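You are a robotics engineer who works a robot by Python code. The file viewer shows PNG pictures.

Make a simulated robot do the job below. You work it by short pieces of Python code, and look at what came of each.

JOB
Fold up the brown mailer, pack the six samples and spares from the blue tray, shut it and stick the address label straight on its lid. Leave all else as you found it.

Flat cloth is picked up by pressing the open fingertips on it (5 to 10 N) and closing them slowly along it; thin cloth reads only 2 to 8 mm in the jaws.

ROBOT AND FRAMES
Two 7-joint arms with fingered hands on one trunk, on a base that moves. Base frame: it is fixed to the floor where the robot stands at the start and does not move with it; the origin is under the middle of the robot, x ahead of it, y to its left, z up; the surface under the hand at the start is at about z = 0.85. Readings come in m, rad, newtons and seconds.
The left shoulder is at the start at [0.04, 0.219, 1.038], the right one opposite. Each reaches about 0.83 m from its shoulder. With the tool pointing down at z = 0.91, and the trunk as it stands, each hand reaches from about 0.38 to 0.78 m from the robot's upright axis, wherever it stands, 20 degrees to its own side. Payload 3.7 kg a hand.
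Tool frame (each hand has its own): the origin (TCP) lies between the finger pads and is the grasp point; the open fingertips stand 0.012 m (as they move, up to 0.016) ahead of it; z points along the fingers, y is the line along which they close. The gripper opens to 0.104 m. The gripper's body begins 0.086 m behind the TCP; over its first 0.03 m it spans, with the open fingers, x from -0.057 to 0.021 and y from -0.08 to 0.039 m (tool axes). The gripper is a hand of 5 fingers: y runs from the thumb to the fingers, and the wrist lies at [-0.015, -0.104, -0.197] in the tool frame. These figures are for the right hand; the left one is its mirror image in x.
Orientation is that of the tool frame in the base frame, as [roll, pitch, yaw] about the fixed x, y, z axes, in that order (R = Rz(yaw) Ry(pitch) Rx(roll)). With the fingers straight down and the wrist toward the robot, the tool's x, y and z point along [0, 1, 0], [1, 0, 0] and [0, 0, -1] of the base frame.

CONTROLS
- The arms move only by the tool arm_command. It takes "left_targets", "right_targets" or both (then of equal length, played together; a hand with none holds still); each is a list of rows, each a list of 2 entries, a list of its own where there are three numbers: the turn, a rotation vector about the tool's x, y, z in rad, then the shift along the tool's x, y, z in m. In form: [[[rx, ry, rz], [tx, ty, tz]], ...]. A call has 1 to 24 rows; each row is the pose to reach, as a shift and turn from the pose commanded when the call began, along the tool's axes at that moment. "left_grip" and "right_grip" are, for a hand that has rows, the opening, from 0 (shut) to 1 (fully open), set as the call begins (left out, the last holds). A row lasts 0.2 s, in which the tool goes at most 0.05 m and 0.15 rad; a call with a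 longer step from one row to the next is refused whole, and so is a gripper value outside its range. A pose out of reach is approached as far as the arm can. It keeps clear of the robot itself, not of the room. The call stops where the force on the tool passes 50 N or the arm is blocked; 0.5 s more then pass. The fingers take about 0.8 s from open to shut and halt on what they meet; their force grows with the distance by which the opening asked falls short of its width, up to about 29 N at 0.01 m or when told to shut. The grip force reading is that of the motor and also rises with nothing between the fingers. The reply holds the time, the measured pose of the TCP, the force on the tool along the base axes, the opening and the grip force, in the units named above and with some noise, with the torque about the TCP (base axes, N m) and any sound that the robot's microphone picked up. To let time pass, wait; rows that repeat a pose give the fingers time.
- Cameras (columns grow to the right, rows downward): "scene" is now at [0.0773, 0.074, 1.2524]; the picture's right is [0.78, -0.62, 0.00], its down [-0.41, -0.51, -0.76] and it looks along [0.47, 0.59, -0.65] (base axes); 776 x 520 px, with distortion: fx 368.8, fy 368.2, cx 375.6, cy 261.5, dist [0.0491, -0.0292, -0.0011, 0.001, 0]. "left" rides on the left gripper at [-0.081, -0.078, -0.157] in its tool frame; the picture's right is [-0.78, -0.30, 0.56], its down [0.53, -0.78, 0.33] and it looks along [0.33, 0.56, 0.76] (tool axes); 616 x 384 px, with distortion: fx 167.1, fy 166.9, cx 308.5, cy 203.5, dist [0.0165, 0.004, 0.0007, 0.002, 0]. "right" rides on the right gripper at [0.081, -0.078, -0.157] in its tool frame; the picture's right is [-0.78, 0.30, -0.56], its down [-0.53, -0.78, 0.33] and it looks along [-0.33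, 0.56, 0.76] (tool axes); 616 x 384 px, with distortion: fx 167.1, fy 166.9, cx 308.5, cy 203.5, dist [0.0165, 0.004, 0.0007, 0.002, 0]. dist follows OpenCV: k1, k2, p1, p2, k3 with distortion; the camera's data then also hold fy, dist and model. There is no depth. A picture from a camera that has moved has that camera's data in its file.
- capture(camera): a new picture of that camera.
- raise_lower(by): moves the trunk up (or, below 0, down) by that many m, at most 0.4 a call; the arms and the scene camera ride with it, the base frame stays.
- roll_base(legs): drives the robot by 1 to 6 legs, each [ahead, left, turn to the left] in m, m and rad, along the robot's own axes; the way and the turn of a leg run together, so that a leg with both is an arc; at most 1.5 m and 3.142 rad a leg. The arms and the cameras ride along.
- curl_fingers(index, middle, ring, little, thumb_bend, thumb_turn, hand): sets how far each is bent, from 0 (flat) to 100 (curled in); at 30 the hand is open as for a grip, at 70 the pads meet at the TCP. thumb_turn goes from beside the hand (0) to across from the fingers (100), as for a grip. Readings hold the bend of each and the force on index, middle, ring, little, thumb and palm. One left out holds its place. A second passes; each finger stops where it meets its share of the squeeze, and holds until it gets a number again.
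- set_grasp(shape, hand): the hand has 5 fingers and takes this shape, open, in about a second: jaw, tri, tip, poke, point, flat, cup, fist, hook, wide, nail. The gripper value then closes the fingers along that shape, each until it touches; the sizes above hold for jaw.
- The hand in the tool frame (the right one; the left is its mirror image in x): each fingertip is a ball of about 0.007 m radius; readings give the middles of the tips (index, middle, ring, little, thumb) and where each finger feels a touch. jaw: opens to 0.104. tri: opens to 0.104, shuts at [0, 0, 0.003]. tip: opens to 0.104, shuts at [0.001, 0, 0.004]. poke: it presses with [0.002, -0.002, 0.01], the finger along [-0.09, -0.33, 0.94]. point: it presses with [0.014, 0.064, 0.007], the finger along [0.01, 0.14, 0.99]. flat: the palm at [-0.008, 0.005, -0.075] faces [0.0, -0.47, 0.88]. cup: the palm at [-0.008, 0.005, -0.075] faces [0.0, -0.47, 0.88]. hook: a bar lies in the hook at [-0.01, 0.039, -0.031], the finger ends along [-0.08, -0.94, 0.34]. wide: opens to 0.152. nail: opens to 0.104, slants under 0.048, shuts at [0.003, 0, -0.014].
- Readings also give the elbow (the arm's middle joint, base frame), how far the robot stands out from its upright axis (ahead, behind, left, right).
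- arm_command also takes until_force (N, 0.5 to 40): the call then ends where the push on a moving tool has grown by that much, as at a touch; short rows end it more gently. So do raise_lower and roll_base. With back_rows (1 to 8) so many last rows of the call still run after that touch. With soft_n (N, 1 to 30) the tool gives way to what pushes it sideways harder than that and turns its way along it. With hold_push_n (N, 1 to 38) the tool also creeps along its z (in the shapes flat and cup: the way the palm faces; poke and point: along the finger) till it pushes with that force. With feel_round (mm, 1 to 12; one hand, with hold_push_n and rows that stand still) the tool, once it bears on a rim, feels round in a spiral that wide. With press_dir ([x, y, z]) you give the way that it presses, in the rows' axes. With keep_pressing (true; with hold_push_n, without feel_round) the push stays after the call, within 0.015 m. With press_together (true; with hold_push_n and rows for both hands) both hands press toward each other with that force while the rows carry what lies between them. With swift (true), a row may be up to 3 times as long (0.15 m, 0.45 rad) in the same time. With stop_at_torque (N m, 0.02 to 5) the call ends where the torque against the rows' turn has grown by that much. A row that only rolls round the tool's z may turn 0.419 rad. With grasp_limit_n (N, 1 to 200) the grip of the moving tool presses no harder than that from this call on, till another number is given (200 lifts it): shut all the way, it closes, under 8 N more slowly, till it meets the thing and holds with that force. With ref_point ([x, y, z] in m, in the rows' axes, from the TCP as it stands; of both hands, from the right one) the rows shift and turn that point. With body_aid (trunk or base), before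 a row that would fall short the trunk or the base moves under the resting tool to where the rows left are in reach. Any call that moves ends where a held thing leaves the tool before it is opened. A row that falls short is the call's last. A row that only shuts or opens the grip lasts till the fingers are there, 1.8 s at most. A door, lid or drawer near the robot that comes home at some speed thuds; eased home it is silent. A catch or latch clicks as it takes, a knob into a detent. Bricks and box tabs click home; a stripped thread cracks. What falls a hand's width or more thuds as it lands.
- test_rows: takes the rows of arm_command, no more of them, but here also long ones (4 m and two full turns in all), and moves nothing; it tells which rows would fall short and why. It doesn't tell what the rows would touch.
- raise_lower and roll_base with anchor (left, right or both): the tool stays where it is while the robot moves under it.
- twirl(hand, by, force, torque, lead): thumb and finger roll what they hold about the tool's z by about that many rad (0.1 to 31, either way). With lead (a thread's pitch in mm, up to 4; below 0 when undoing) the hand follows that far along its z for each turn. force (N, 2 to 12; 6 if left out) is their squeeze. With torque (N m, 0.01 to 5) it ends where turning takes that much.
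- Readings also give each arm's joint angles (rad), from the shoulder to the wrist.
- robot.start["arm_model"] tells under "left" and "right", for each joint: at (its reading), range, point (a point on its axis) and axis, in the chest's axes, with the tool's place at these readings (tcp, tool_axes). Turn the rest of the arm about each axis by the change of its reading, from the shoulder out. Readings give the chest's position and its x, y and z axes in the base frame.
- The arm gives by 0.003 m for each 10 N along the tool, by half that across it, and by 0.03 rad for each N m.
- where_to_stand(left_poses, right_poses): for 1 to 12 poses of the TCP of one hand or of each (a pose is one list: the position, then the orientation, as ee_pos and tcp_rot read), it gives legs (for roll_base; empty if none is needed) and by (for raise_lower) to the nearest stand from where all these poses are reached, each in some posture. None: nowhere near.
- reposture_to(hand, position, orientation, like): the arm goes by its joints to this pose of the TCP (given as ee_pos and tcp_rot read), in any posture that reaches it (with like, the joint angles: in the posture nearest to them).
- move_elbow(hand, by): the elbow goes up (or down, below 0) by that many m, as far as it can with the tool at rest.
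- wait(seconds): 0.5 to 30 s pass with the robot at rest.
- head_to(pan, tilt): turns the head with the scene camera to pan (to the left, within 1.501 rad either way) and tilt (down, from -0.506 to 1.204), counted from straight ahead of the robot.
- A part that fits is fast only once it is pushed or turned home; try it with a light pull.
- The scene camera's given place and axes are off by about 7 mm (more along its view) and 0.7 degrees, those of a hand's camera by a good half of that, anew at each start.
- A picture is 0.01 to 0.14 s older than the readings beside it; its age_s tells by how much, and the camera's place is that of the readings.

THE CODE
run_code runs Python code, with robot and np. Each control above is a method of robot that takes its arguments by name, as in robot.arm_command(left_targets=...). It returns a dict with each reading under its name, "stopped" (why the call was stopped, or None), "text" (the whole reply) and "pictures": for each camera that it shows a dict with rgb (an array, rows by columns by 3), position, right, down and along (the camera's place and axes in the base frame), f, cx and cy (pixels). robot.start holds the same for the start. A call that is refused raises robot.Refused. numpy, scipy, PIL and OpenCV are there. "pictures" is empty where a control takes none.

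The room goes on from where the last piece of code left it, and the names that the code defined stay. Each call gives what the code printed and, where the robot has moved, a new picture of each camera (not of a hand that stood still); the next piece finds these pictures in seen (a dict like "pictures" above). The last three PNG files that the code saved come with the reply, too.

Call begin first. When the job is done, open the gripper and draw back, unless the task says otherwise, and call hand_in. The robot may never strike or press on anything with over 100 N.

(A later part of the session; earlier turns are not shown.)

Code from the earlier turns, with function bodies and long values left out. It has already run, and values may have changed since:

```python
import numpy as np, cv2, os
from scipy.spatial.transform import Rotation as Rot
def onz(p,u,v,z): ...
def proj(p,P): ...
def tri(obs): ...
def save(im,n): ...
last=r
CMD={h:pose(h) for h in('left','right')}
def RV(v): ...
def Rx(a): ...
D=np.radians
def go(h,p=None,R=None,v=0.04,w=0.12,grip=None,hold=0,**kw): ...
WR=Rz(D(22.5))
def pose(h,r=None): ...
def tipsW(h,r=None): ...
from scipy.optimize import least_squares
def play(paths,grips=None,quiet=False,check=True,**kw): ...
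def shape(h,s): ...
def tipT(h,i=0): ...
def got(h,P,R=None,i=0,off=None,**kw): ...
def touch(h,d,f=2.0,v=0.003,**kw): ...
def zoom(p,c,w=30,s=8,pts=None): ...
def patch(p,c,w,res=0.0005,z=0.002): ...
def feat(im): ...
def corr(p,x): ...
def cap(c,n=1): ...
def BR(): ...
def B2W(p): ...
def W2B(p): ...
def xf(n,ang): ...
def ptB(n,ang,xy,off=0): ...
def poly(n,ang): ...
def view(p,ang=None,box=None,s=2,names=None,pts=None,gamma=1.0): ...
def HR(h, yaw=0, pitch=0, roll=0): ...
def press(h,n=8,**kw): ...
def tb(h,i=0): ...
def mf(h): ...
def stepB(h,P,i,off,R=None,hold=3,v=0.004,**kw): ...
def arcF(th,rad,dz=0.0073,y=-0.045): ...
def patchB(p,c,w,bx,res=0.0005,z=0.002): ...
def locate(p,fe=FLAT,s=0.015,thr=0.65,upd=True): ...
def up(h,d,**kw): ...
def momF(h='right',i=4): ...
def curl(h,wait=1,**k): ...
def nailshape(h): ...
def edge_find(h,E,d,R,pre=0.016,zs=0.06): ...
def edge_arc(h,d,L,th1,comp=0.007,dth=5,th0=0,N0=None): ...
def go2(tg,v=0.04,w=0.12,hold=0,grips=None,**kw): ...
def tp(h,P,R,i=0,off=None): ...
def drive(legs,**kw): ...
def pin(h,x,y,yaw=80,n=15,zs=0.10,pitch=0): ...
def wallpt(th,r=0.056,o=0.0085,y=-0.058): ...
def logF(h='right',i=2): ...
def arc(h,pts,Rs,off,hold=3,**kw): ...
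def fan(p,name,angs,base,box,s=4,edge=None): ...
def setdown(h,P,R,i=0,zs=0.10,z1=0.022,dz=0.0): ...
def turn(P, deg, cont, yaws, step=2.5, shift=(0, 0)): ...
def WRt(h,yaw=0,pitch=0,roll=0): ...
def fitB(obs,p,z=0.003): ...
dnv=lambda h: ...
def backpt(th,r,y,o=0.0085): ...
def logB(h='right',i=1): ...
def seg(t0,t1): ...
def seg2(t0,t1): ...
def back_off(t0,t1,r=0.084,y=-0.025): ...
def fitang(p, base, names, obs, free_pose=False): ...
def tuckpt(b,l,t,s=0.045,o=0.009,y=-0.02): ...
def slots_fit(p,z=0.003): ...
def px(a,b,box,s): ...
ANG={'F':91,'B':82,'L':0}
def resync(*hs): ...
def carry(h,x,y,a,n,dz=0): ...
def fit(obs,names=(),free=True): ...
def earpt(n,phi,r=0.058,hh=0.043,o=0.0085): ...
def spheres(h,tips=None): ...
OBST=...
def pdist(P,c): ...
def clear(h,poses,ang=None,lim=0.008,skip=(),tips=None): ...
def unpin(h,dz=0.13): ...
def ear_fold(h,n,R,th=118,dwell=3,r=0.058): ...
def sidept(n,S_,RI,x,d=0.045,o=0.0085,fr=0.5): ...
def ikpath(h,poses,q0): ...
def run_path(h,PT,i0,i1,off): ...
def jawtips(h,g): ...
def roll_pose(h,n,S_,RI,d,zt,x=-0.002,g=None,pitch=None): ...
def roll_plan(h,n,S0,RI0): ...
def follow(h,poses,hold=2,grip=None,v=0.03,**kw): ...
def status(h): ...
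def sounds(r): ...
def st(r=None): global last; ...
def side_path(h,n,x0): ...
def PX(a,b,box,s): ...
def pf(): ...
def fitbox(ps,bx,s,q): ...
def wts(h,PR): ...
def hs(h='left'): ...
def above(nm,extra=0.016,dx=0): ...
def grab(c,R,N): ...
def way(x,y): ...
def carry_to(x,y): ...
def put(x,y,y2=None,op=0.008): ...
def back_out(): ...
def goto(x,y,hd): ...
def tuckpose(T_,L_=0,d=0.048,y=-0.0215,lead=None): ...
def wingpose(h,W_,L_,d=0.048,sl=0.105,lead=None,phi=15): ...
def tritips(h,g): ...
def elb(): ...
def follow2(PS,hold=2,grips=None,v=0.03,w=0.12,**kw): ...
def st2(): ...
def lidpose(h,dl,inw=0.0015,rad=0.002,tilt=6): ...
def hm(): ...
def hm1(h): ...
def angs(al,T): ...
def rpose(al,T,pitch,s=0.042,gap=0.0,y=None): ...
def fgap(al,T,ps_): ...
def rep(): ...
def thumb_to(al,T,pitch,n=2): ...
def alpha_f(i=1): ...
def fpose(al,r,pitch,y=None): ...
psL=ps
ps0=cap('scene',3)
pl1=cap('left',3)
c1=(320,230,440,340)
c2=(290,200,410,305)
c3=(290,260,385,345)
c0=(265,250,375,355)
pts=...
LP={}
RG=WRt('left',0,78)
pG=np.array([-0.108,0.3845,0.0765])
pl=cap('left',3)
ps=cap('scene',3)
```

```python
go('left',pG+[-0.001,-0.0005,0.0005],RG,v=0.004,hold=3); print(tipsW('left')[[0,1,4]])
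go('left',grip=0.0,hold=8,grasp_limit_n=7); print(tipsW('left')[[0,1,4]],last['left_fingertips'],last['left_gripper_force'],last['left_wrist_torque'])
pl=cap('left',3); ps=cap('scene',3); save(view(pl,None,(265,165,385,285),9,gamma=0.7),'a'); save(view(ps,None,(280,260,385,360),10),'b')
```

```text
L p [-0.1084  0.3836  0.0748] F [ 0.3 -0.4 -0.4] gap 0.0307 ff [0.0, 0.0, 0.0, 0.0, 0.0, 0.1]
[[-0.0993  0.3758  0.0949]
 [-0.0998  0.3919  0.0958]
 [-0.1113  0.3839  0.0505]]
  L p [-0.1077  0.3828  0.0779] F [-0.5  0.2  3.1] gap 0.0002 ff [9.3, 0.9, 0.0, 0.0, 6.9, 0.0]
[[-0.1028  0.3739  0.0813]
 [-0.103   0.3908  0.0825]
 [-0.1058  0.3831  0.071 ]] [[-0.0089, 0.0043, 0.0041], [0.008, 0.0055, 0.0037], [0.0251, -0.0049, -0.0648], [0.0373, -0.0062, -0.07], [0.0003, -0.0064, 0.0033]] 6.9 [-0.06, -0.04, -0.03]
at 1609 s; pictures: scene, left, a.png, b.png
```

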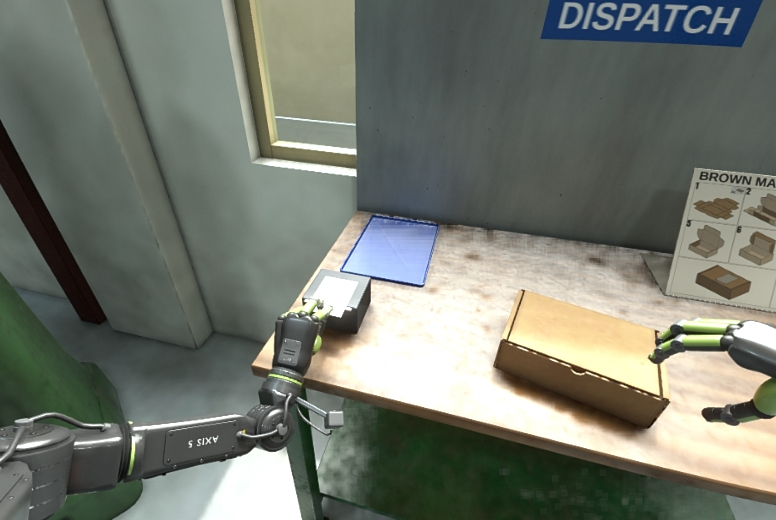

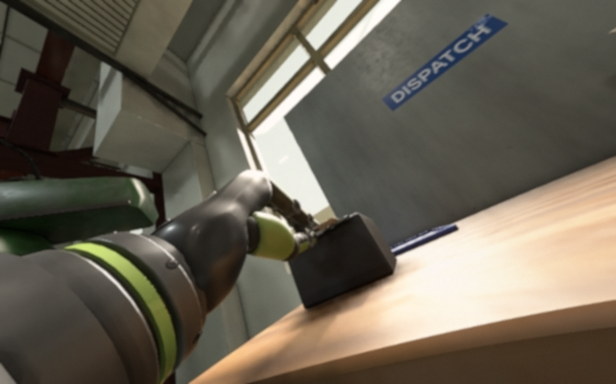

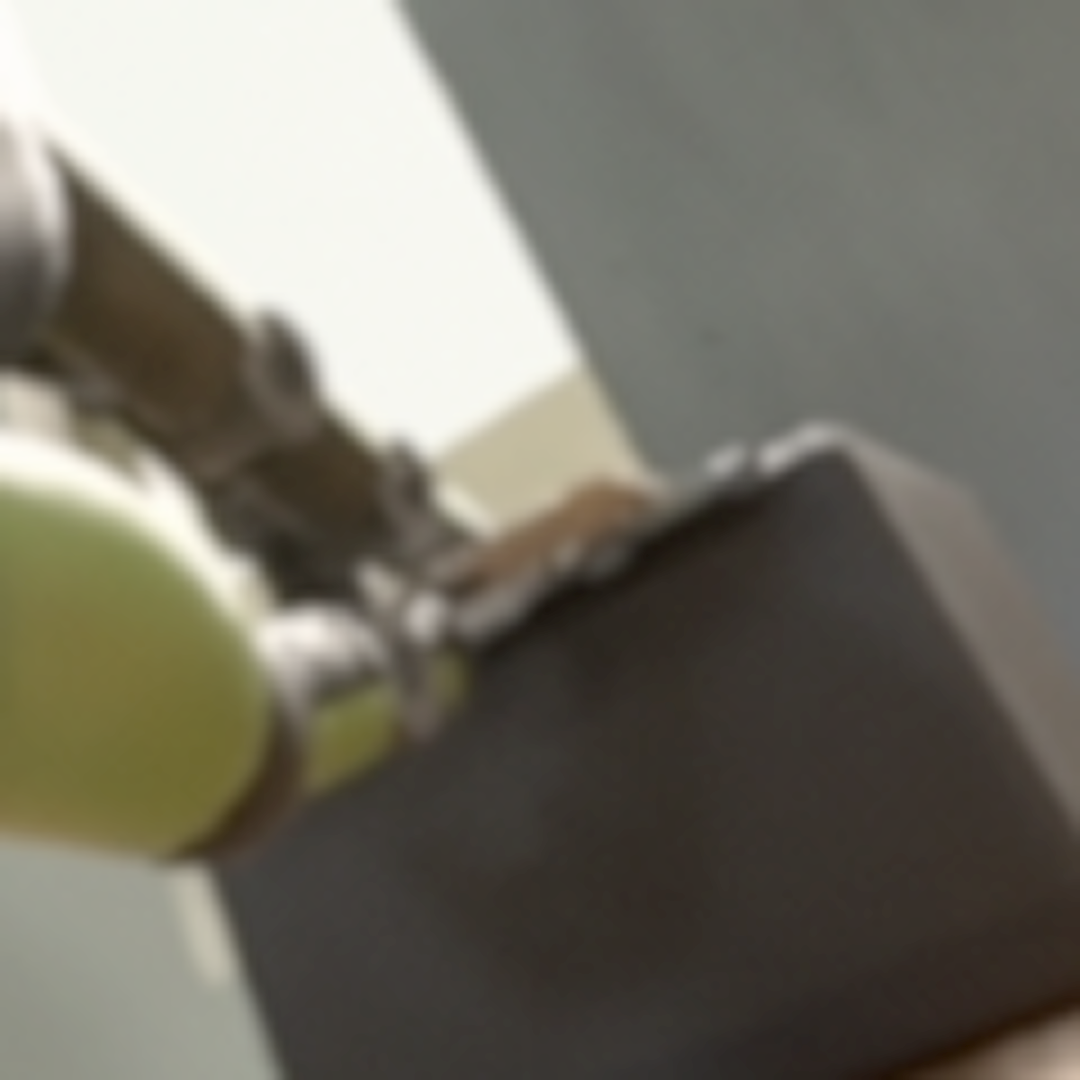

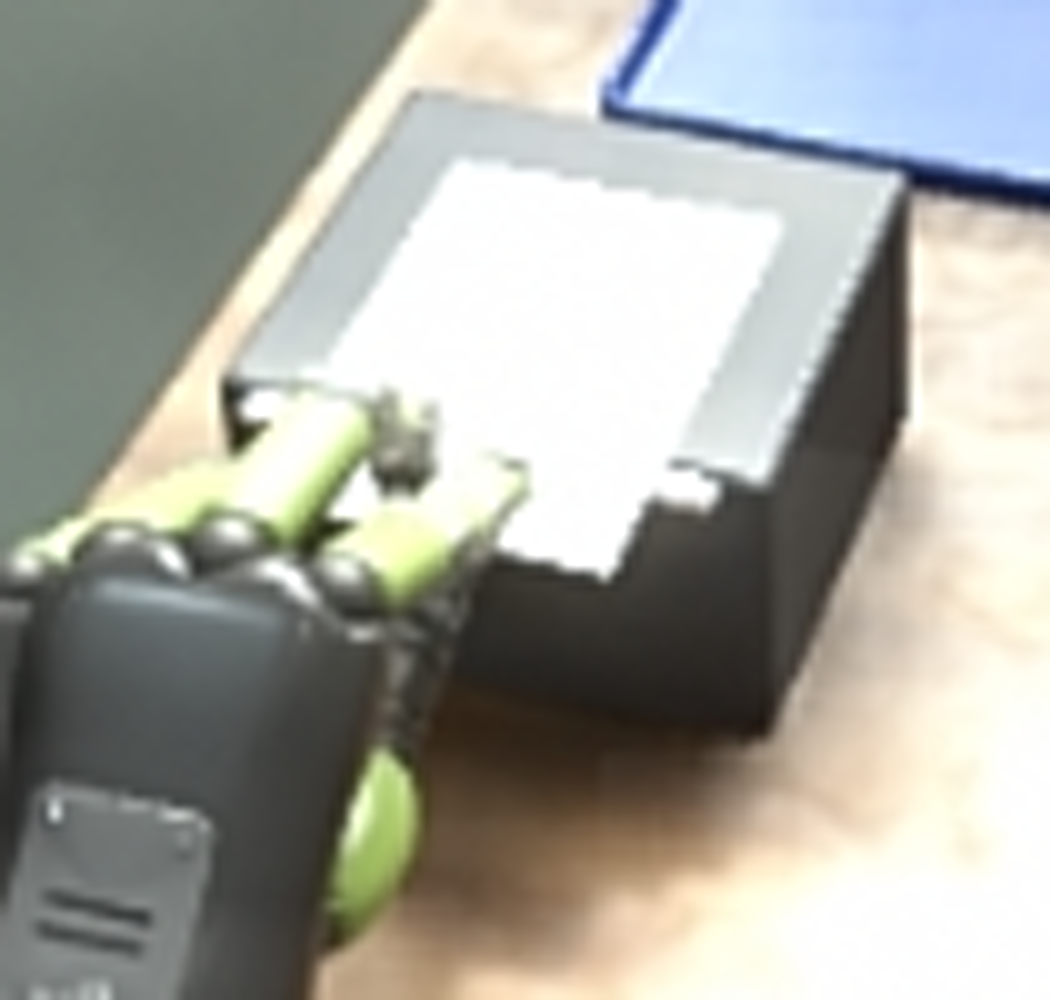

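```python
def lstat(): print(pose('left')[0].round(4),'F',(BR()@mf('left')).round(1),last['left_finger forces'],last['left_finger_gap'],'tq',(WR.T@np.array(last['left_wrist_torque'])).round(2),last['stopped'] or '')
for k in range(4):
    go('left',CMD['left'][0]+[0,0,0.002],v=0.002,hold=3,quiet=True); lstat()
    if np.linalg.norm(mf('left'))>6: break
pl=cap('left',3); ps=cap('scene',3); save(view(pl,None,(265,165,385,285),9,gamma=0.7),'a'); save(view(ps,None,(280,260,385,360),10),'b')
```

```text
[-0.1078  0.3828  0.0782] F [0.6 0.5 2. ] [7.9, 0.7, 0.0, 0.0, 7.1, 0.0] 0.0002 tq [-0.07 -0.04 -0.07] 
[-0.1073  0.3843  0.0793] F [ 0.  -0.4  1.4] [7.0, 0.9, 0.0, 0.0, 6.7, 0.0] 0.0002 tq [-0.1  -0.06 -0.01] 
[-0.1076  0.3838  0.0839] F [ 0.1 -0.5  0.9] [6.0, 1.5, 0.1, 0.1, 6.9, 0.0] 0.0002 tq [-0.03  0.    0.02] 
[-0.1078  0.3844  0.0828] F [ 0.3 -0.1  0. ] [5.1, 2.1, 0.1, 0.1, 6.9, 0.1] 0.0002 tq [-0.01 -0.02  0.  ]
at 1612 s; pictures: scene, left, a.png, b.png
```

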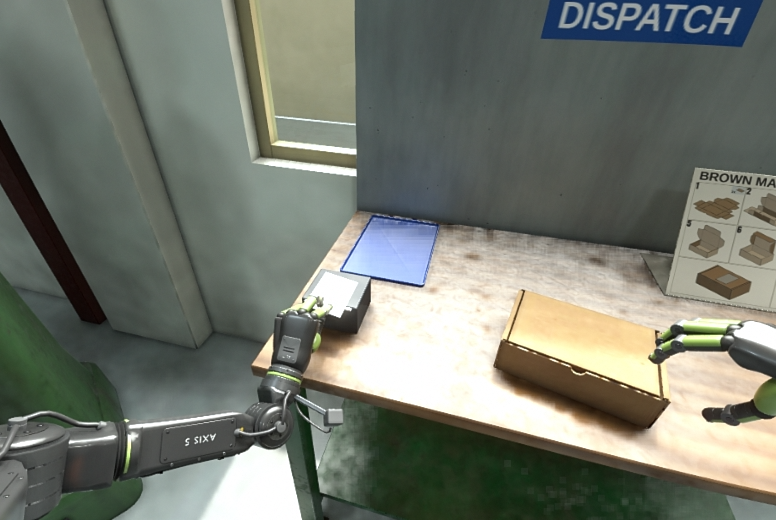

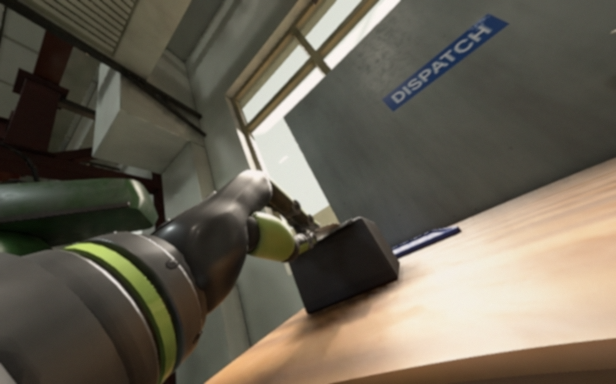

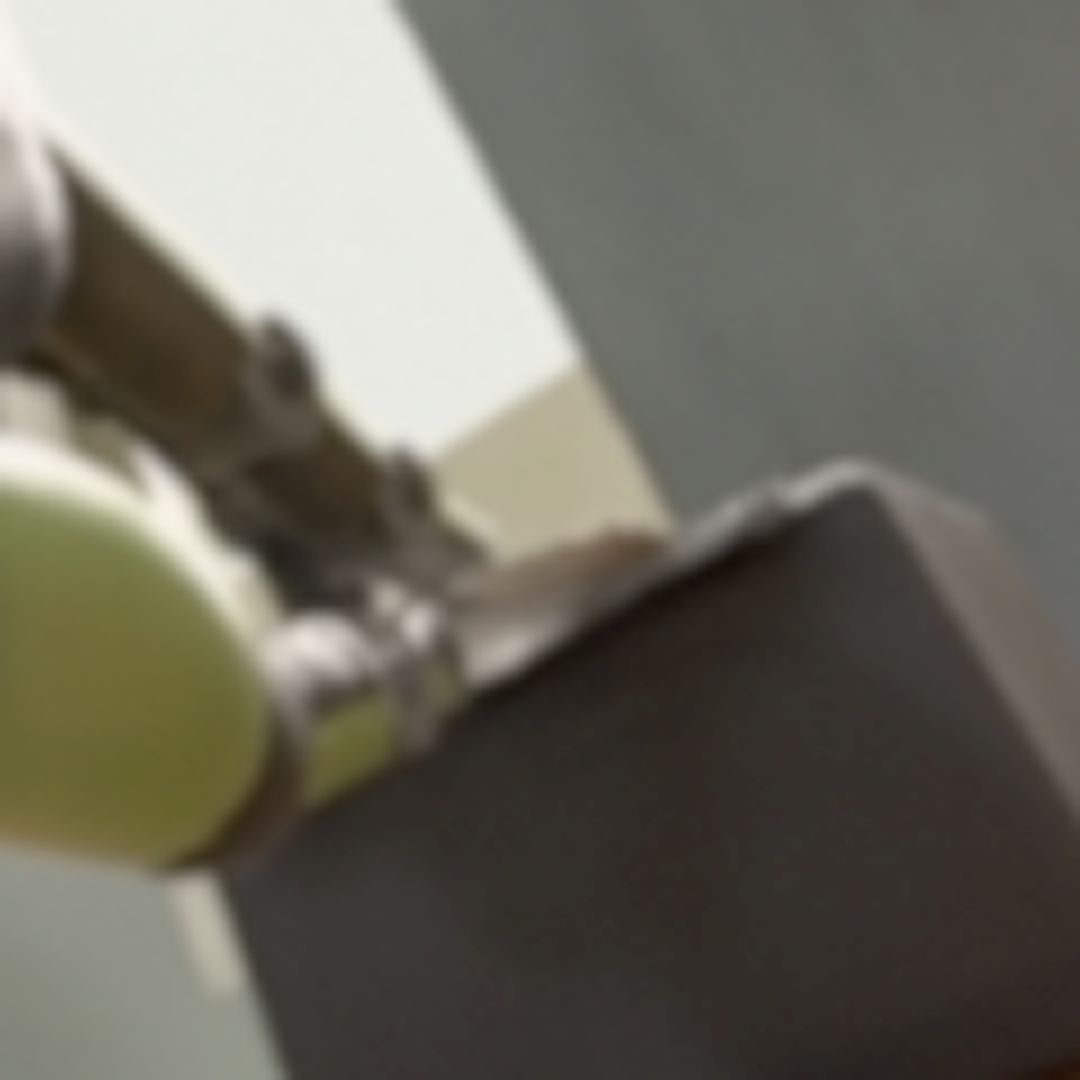

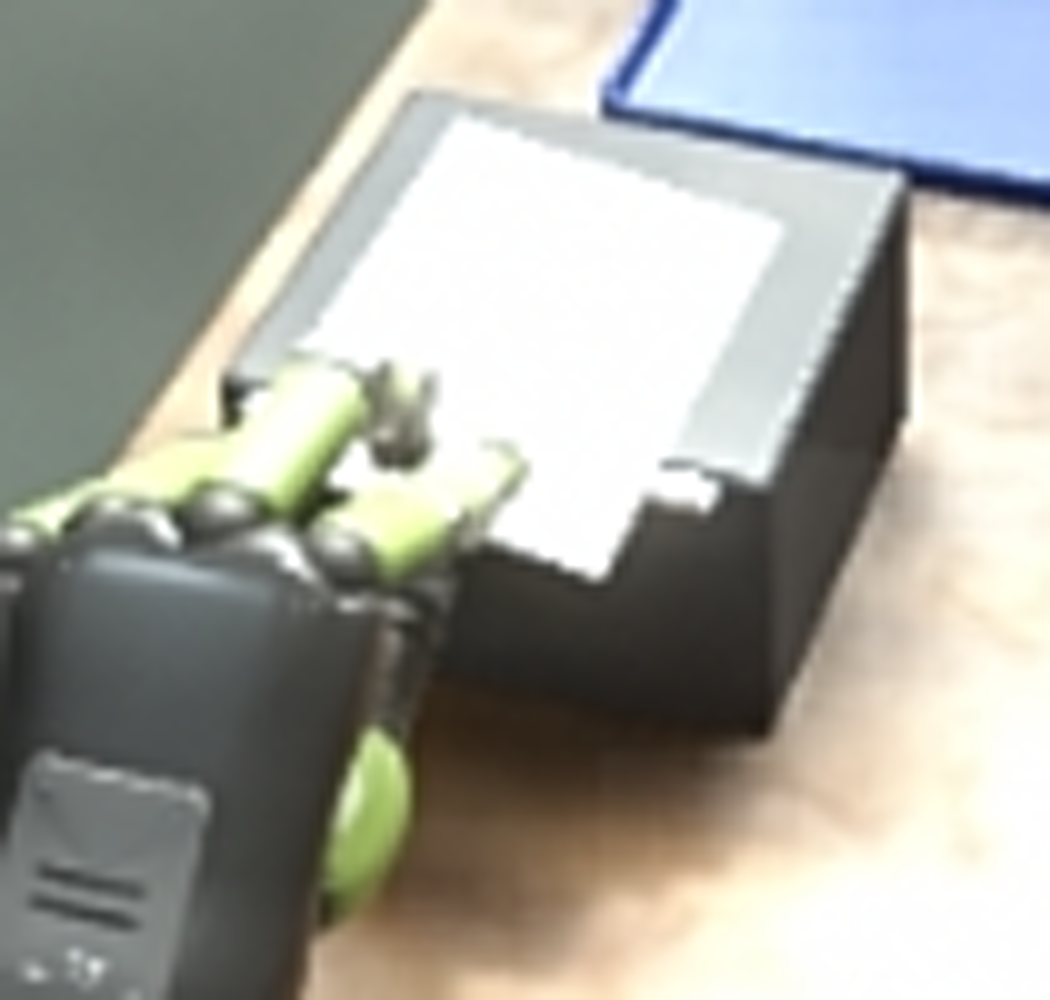

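```python
for k in range(3):
    go('left',CMD['left'][0]+[0,0,0.006],v=0.003,hold=2,quiet=True); lstat()
    if np.linalg.norm(mf('left'))>6: break
else:
    go('left',CMD['left'][0]+[0,0,0.04],v=0.008,hold=3,quiet=True); lstat()
print(last['left_fingertips'])
pl=cap('left',3); ps=cap('scene',3); save(view(pl,None,(265,155,385,275),9,gamma=0.7),'a'); save(view(ps,None,(270,235,385,345),10),'b')
```

```text
[-0.1084  0.3843  0.0894] F [-0.2 -0.1  0.4] [4.4, 2.5, 0.1, 0.1, 6.9, 0.0] 0.0002 tq [-0.02 -0.02  0.01] 
[-0.1086  0.3833  0.0954] F [-0.5  0.2  0.2] [4.6, 2.5, 0.1, 0.0, 7.1, 0.0] 0.0002 tq [-0.02 -0.01 -0.01] 
[-0.1081  0.3825  0.102 ] F [-0.2 -0.4  0.1] [4.5, 2.5, 0.1, 0.1, 7.0, 0.0] 0.0002 tq [-0.01  0.03  0.01] 
[-0.1084  0.384   0.1413] F [ 0.2 -0.1  0.1] [4.5, 3.0, 0.0, 0.0, 7.4, 0.1] 0.0002 tq [0.01 0.01 0.02] 
[[-0.0085, 0.0016, 0.0038], [0.0089, 0.0068, 0.0027], [0.0248, -0.0041, -0.0658], [0.0373, -0.0062, -0.07], [0.0003, -0.0063, 0.0017]]
at 1617 s; pictures: scene, left, a.png, b.png
```

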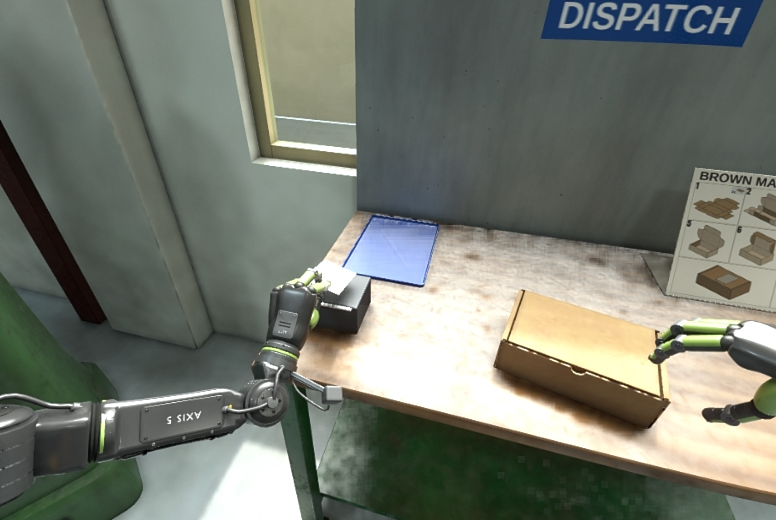

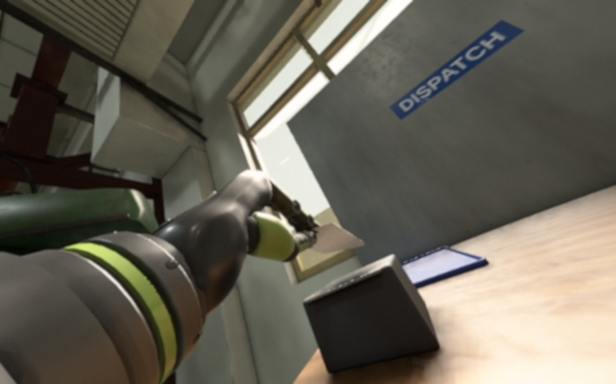

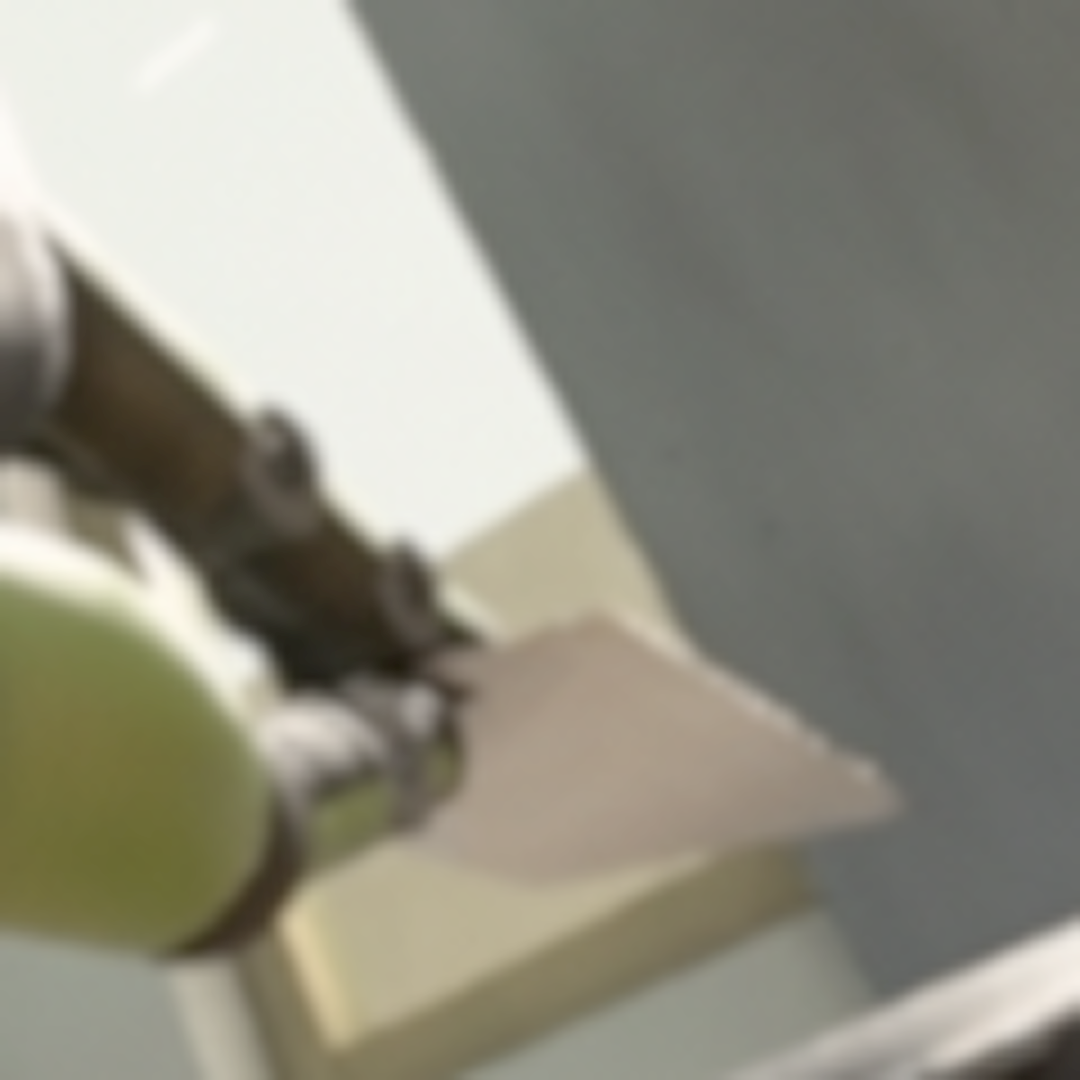

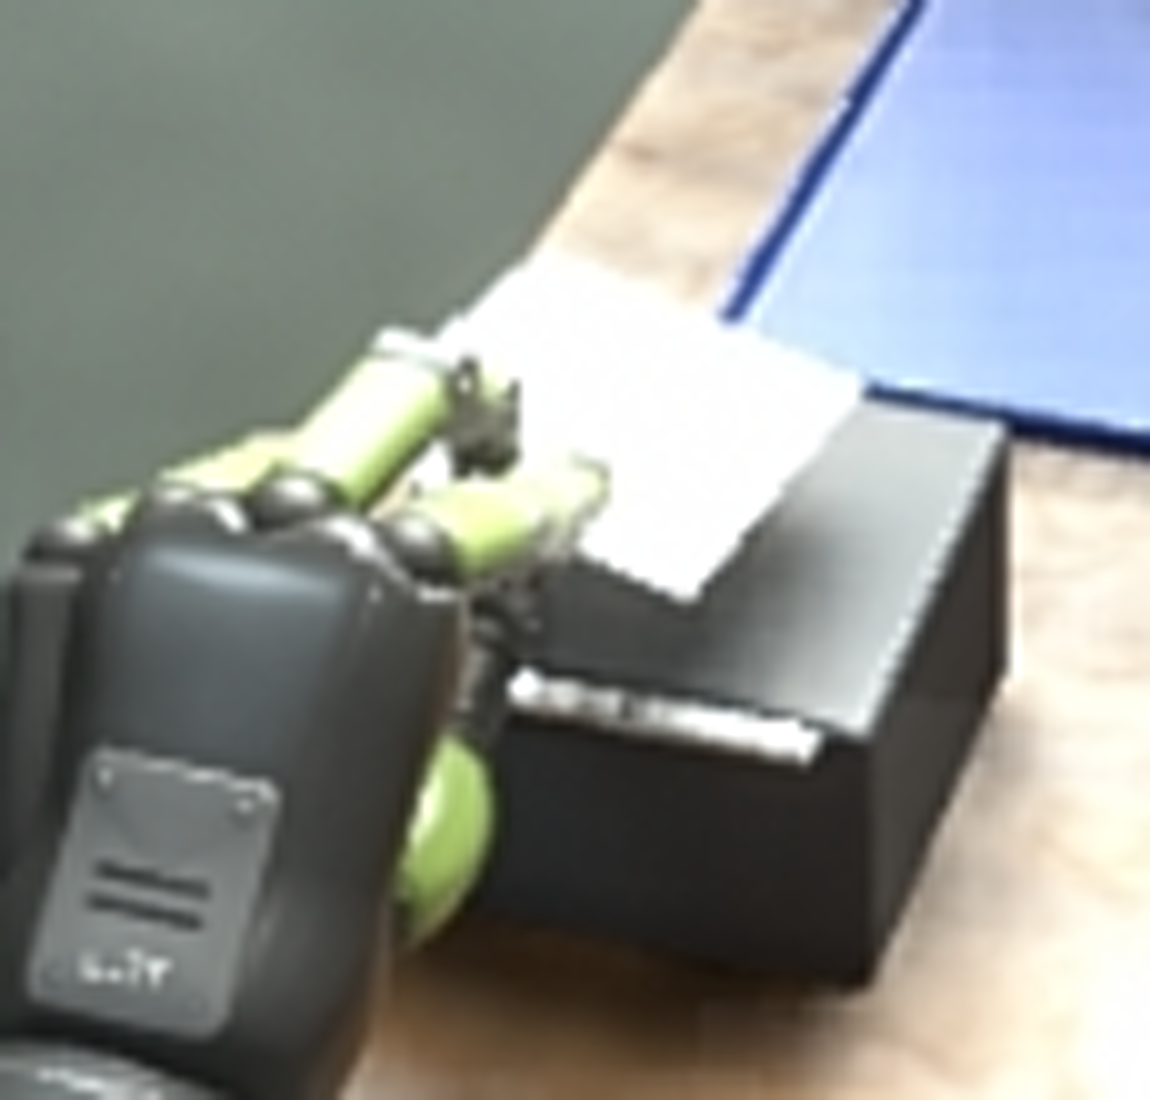

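```python
LL,LW=0.114,0.0765
LC={'nearL':[-LL/2,LW/2,0],'nearR':[-LL/2,-LW/2,0],'farL':[LL/2,LW/2,0],'farR':[LL/2,-LW/2,0]}
def fitlab(obs,c0,R0,tips=None):
    def f(x):
        R=RV(x[3:])@R0; c=c0+x[:3]
        r=[proj(p,(c+R@np.array(LC[k]))[None])[0]-uv for p,k,uv in obs]
        if tips is not None:
            d=(tips-c)@R[:,2]; r.append(np.array([(d[0]+d[1])/2+d[4],d[0]-d[1]])*500)
        return np.concatenate(r)
    so=least_squares(f,np.zeros(6),x_scale=[.01]*3+[.1]*3); R=RV(so.x[3:])@R0; c=c0+so.x[:3]
    print('res',so.fun.round(1)); return c,R
def labrep(c,R):
    Rb=BR().T@R; e=Rot.from_matrix(Rb).as_euler('xyz',degrees=True)
    print('B centre',W2B(c).round(4),'roll,pitch,yaw',e.round(1),{k:W2B(c+R@np.array(v)).round(4).tolist() for k,v in LC.items()})
cs=(270,235,385,345); cl=(265,155,385,275)
obs=[(ps,'nearR',PX(693,603,cs,10)),(ps,'farR',PX(870,378,cs,10)),(ps,'farL',PX(540,248,cs,10)),(pl,'farL',PX(598,610,cl,9)),(pl,'farR',PX(910,805,cl,9)),(pl,'nearR',PX(535,890,cl,9))]
c,R=fitlab(obs,np.array([-0.06,0.384,0.125]),np.eye(3),tipsW('left'))
print(c,Rot.from_matrix(R).as_euler('xyz',degrees=True).round(1))
p_,R_=pose('left'); LT=(R_.T@(c-p_),R_.T@R); print(LT, 'tips in label',((tipsW('left')-c)@R)[[0,1,4]].round(4))
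st(robot.wait(seconds=4)); print(last['left_fingertips'],last['left_finger forces'])
pl2=cap('left',3); save(np.hstack([view(pl,None,cl,5,gamma=0.7),view(pl2,None,cl,5,gamma=0.7)]),'a')
```

```text
res [ -8.5   9.6  -0.4   1.8   8.8 -12.8  -6.1   7.7   1.5  -0.1   3.6  -5.6   2.    4.1]
[-0.0653  0.3812  0.1363] [43.5  4.1 -7.6]
(array([-0.0029,  0.004 ,  0.0432]), array([[-0.134 ,  0.713 , -0.6882],
       [ 0.1351,  0.7011,  0.7001],
       [ 0.9817,  0.0008, -0.1903]])) tips in label [[-0.0382 -0.0058  0.0097]
 [-0.0409  0.0103  0.0015]
 [-0.0425 -0.005  -0.0015]]
[[-0.0093, 0.0023, 0.0043], [0.0086, 0.0059, 0.0032], [0.0248, -0.0041, -0.0658], [0.0373, -0.0062, -0.07], [0.0002, -0.0074, 0.0028]] [4.8, 3.0, 0.0, 0.0, 7.8, 0.0]
at 1621 s; pictures: scene, a.png
```

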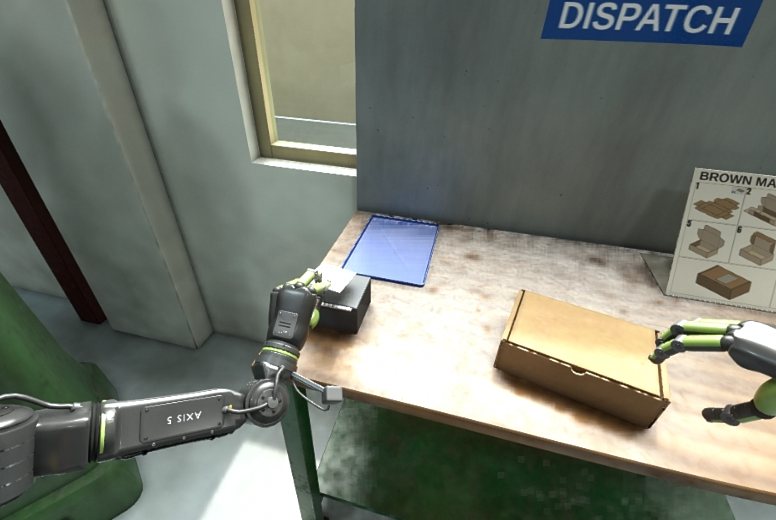

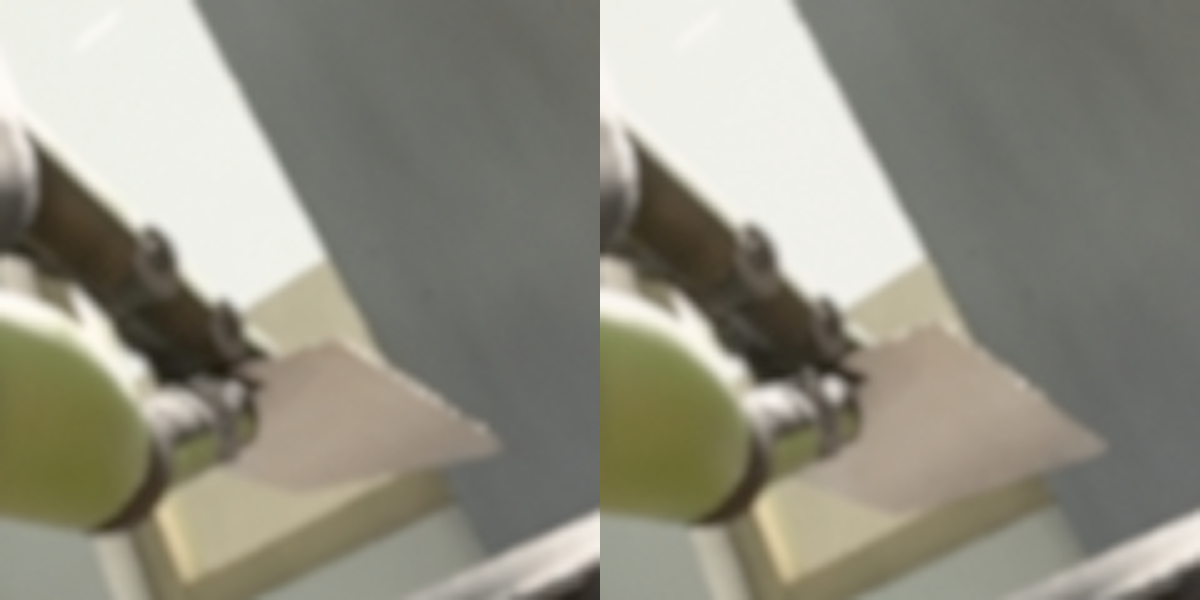

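```python
obs=[(ps,'nearR',PX(693,603,cs,10)),(ps,'farR',PX(870,378,cs,10)),(ps,'farL',PX(540,248,cs,10)),(pl,'nearR',PX(598,610,cl,9)),(pl,'farR',PX(910,805,cl,9)),(pl,'farL',PX(535,890,cl,9))]
c,R=fitlab(obs,np.array([-0.06,0.384,0.125]),np.eye(3))
print(c,Rot.from_matrix(R).as_euler('xyz',degrees=True).round(1),'tips in label',((tipsW('left')-c)@R)[[0,1,4]].round(4))
st(robot.wait(seconds=4)); print(last['left_fingertips'],last['left_finger forces'])
pl3=cap('left',3); ps=cap('scene',3); save(np.hstack([view(pl2,None,cl,5,gamma=0.7),view(pl3,None,cl,5,gamma=0.7)]),'a'); save(view(ps,None,cs,10),'b')
```

```text
res [-0.9 -0.3 -0.3  0.1 -0.1 -0.2  0.5 -0.1  0.9 -0.4 -0.6  0.2]
[-0.0627  0.3853  0.1296] [13.1 14.6 -0.3] tips in label [[-0.0428 -0.0102  0.0046]
 [-0.0442  0.008   0.0039]
 [-0.0439 -0.0032 -0.0071]]
[[-0.0085, 0.0031, 0.0041], [0.0086, 0.0059, 0.0032], [0.0248, -0.0041, -0.0658], [0.0373, -0.0062, -0.07], [0.0002, -0.0074, 0.0028]] [4.5, 3.0, 0.0, 0.1, 7.5, 0.0]
at 1625 s; pictures: scene, a.png, b.png
```

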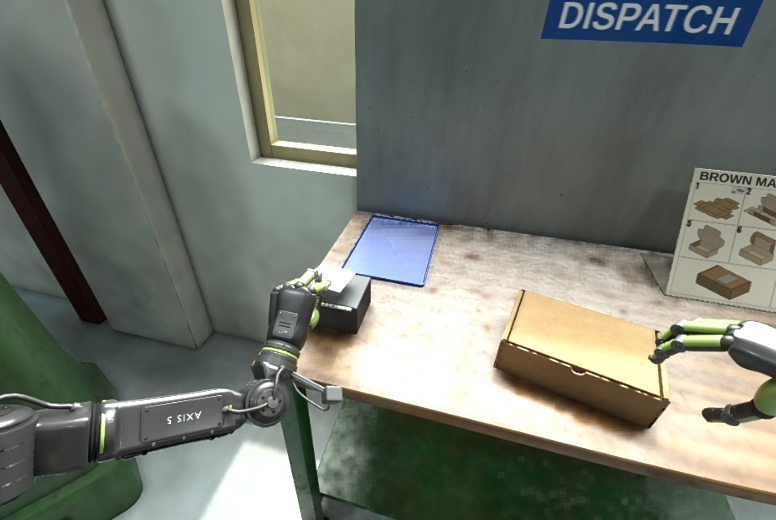

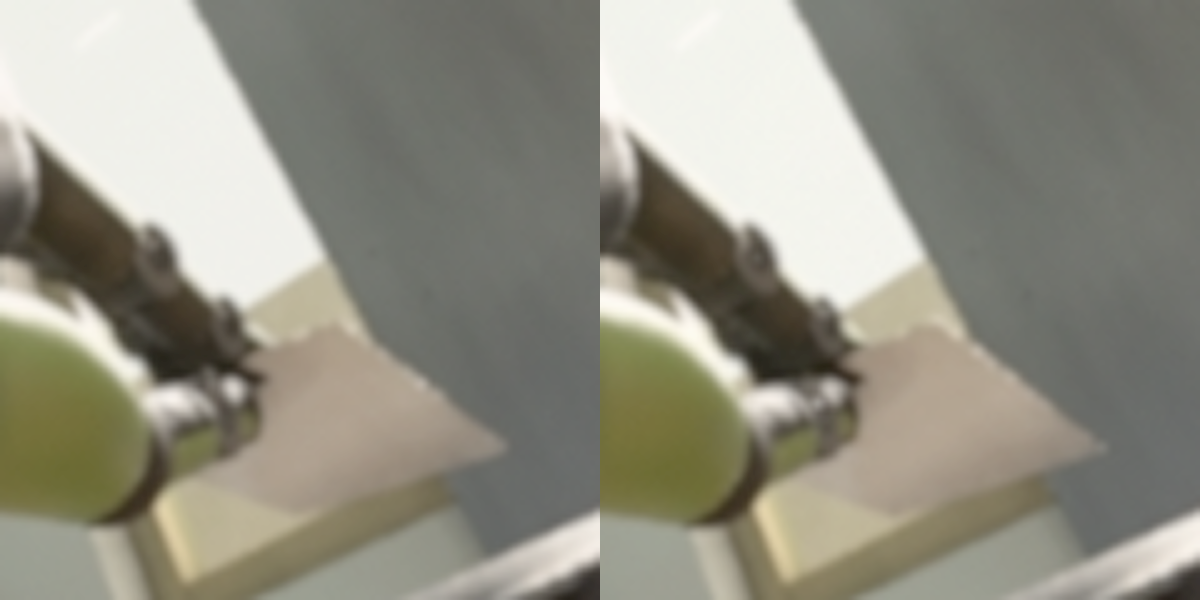

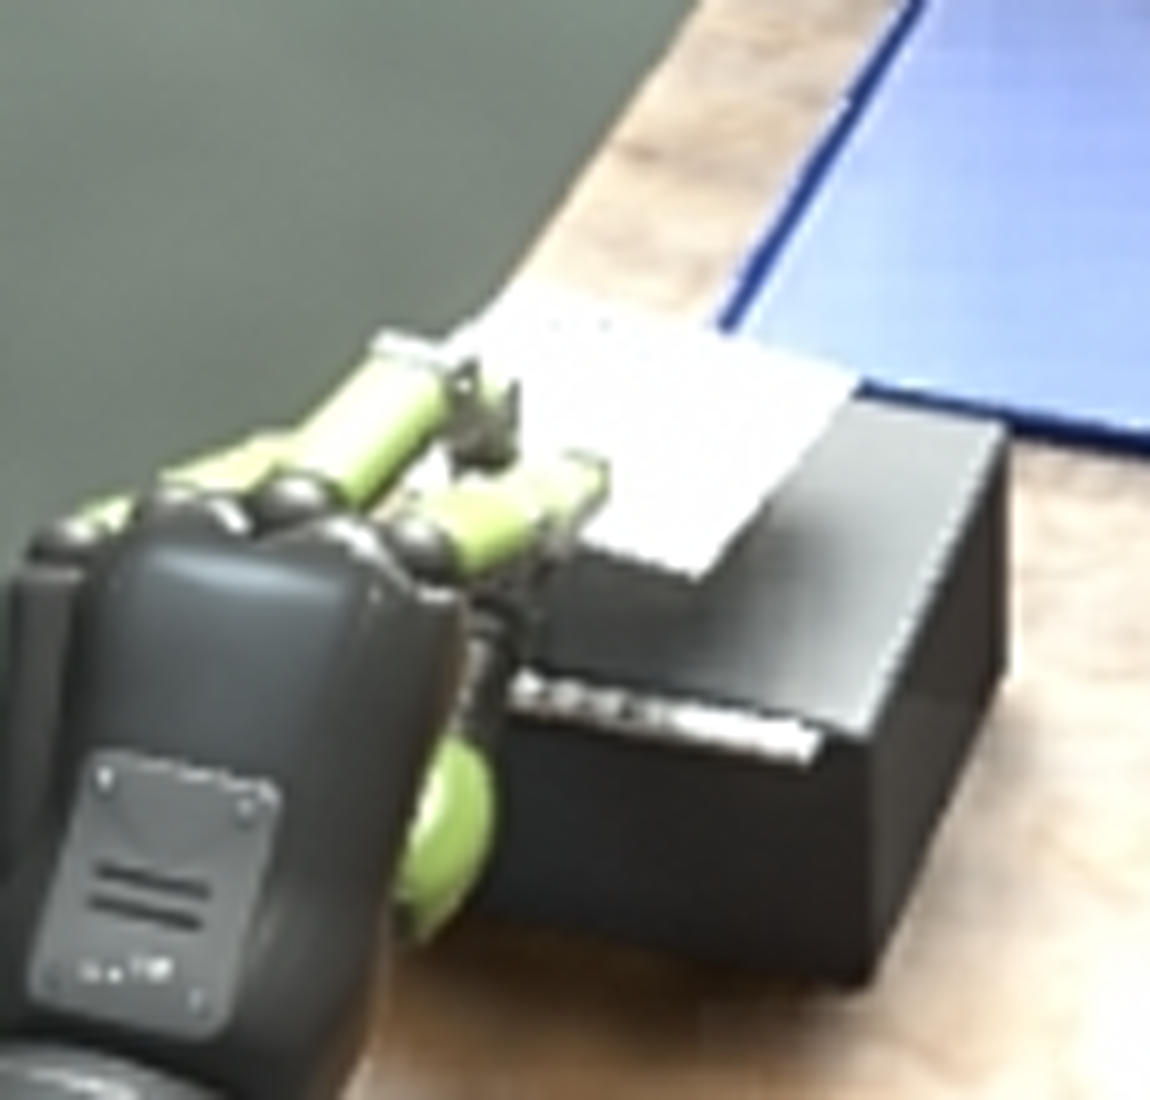

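```python
go('left',CMD['left'][0]+[-0.03,0,0.05],v=0.015,hold=1,quiet=True); lstat()
cw=B2W([-0.58,-0.08,0]); print(cw)
goto(cw[0],cw[1],-14); resync('left','right'); lstat(); elb()
st(robot.head_to(pan=0.1,tilt=0.65))
print(W2B(CMD['left'][0]),W2B(CMD['right'][0]),last['left_joint angles'],last['right_joint angles'])
ps=cap('scene',3); save(view(ps,ANG,None,2,names=['F','L']),'a')
```

```text
[-0.1373  0.3837  0.1912] F [-0.2 -0.2 -0.2] [4.5, 2.9, 0.0, 0.0, 7.5, 0.0] 0.0002 tq [0.01 0.01 0.  ] 
[-0.6237 -0.0328  0.    ]
[-0.093, 0.079, 0.15] None [-0.6243 -0.0301  0.3537]
[0.0002 0.0687 0.1929] F [-0.  -0.1 -0.1] [4.2, 3.0, 0.0, 0.0, 7.3, 0.0] 0.0002 tq [ 0.03 -0.02  0.01] 
elbows {'left': array([-0.337,  0.382,  0.216]), 'right': array([-0.647, -0.568,  0.345])} [-0.624 -0.03   0.354]
[0.0011 0.1687 0.1929] [-0.0928 -0.352   0.2011] [0.775, 0.963, -1.311, 1.854, -1.206, -1.124, 2.142] [1.454, 1.417, -1.496, 1.873, 2.192, -0.579, -0.756]
at 1631 s; pictures: scene, right, left, a.png
```

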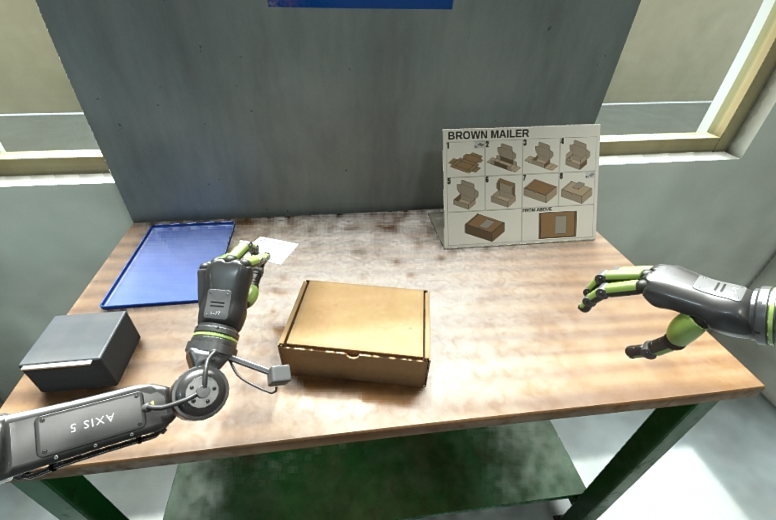

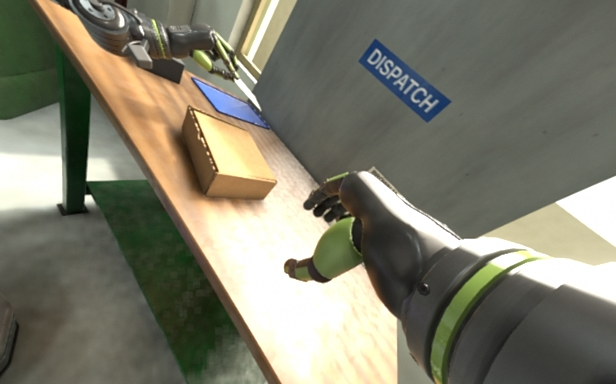

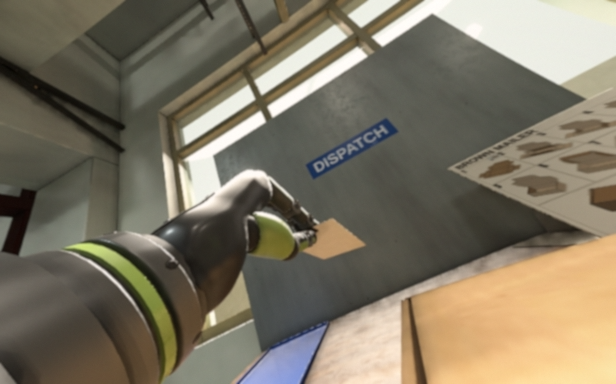

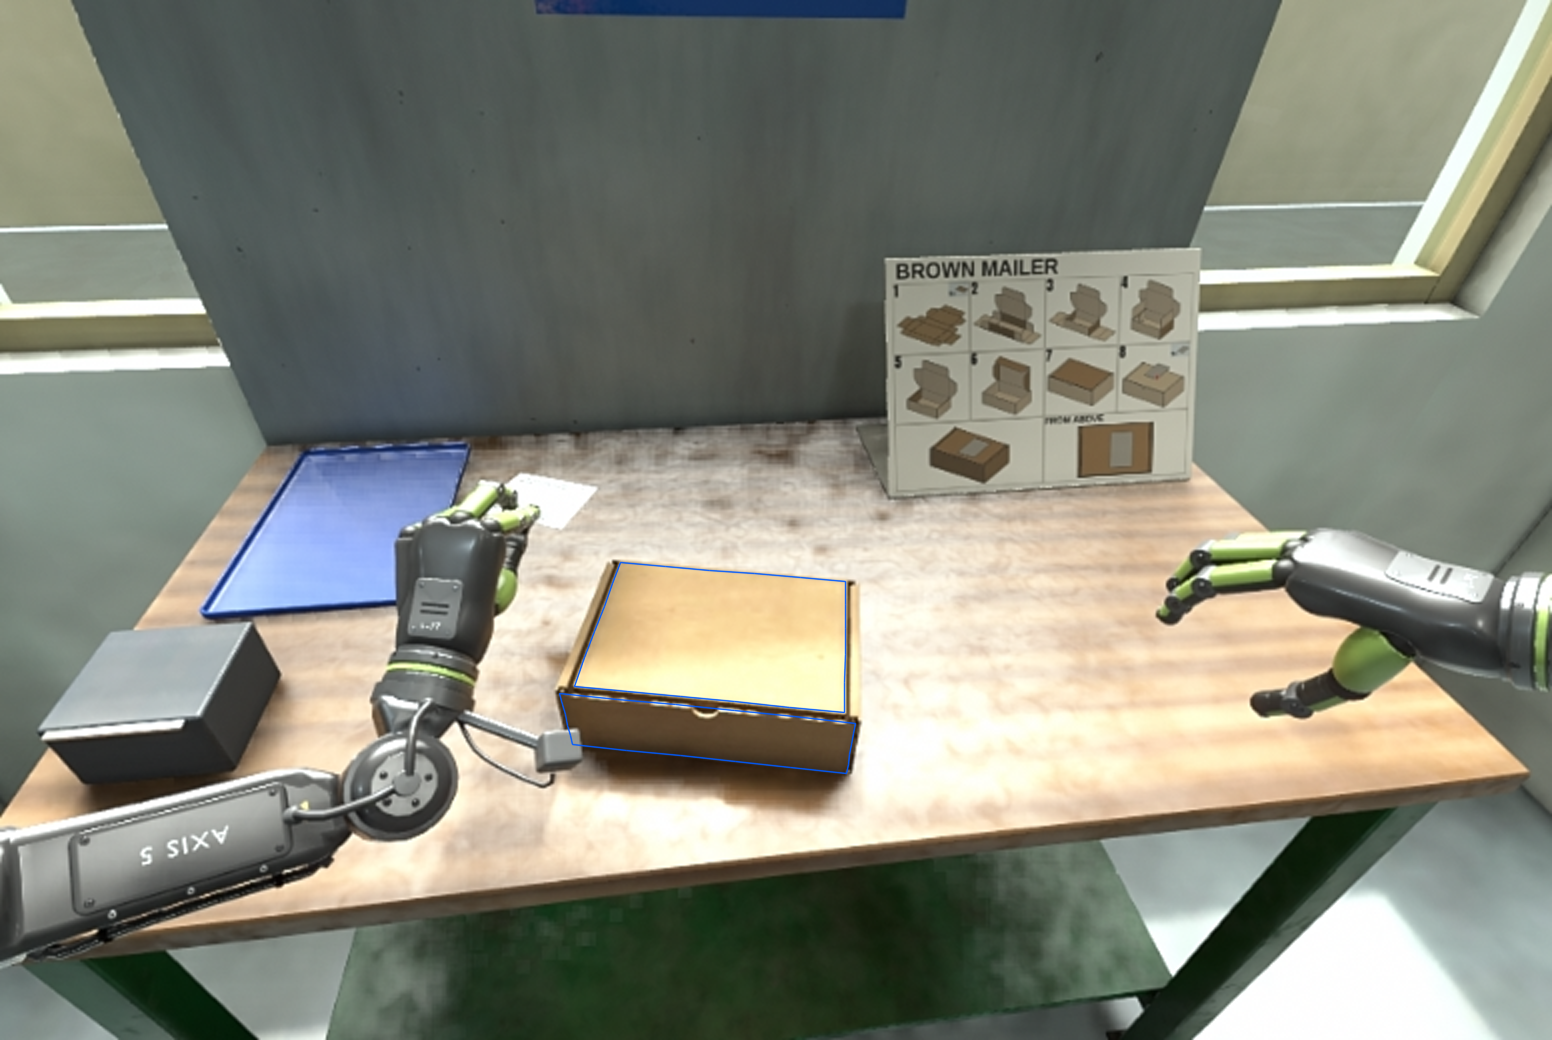

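```python
shape('right','tri'); go('right',grip=0.5,hold=3,quiet=True)
RL=HR('left',0,74); RL=BR()@Rx(D(-6))@BR().T@RL
go('left',B2W([-0.04,-0.019,0.16]),RL,v=0.025,hold=2); elb(); print(last['left_joint angles'])
go('right',B2W([0.06,-0.14,0.17]),HR('right',65,30),hold=2); elb(); print(last['right_joint angles'])
st(robot.wait(seconds=1))
ps=cap('scene',3); pl=cap('left',3); pr=cap('right',3)
cs=(265,255,445,405); cr=(140,40,340,240)
save(view(ps,None,cs,7),'a'); save(view(pl,None,cl,9),'b'); save(view(pr,None,None,2),'c')
```

```text
L p [-0.0828 -0.1043  0.1578] F [-0.6 -0.3  0.8] gap 0.0002 ff [3.4, 3.2, 0.0, 0.0, 6.7, 0.1]
elbows {'left': array([-0.317,  0.249,  0.136]), 'right': array([-0.647, -0.568,  0.345])} [-0.624 -0.031  0.354]
[0.707, 0.471, -1.377, 1.833, -1.175, -1.361, 1.803]
  R p [-0.0192 -0.247   0.1704] F [ 0.1 -0.4 -0.5] gap 0.0518 ff [0.1, 0.0, 0.0, 0.1, 0.0, 0.0]
elbows {'left': array([-0.319,  0.252,  0.133]), 'right': array([-0.414, -0.467,  0.297])} [-0.623 -0.03   0.351]
[1.353, 0.579, -1.367, 1.138, 2.295, -0.702, -1.052]
at 1640 s; pictures: scene, right, left, a.png, b.png, c.png
```

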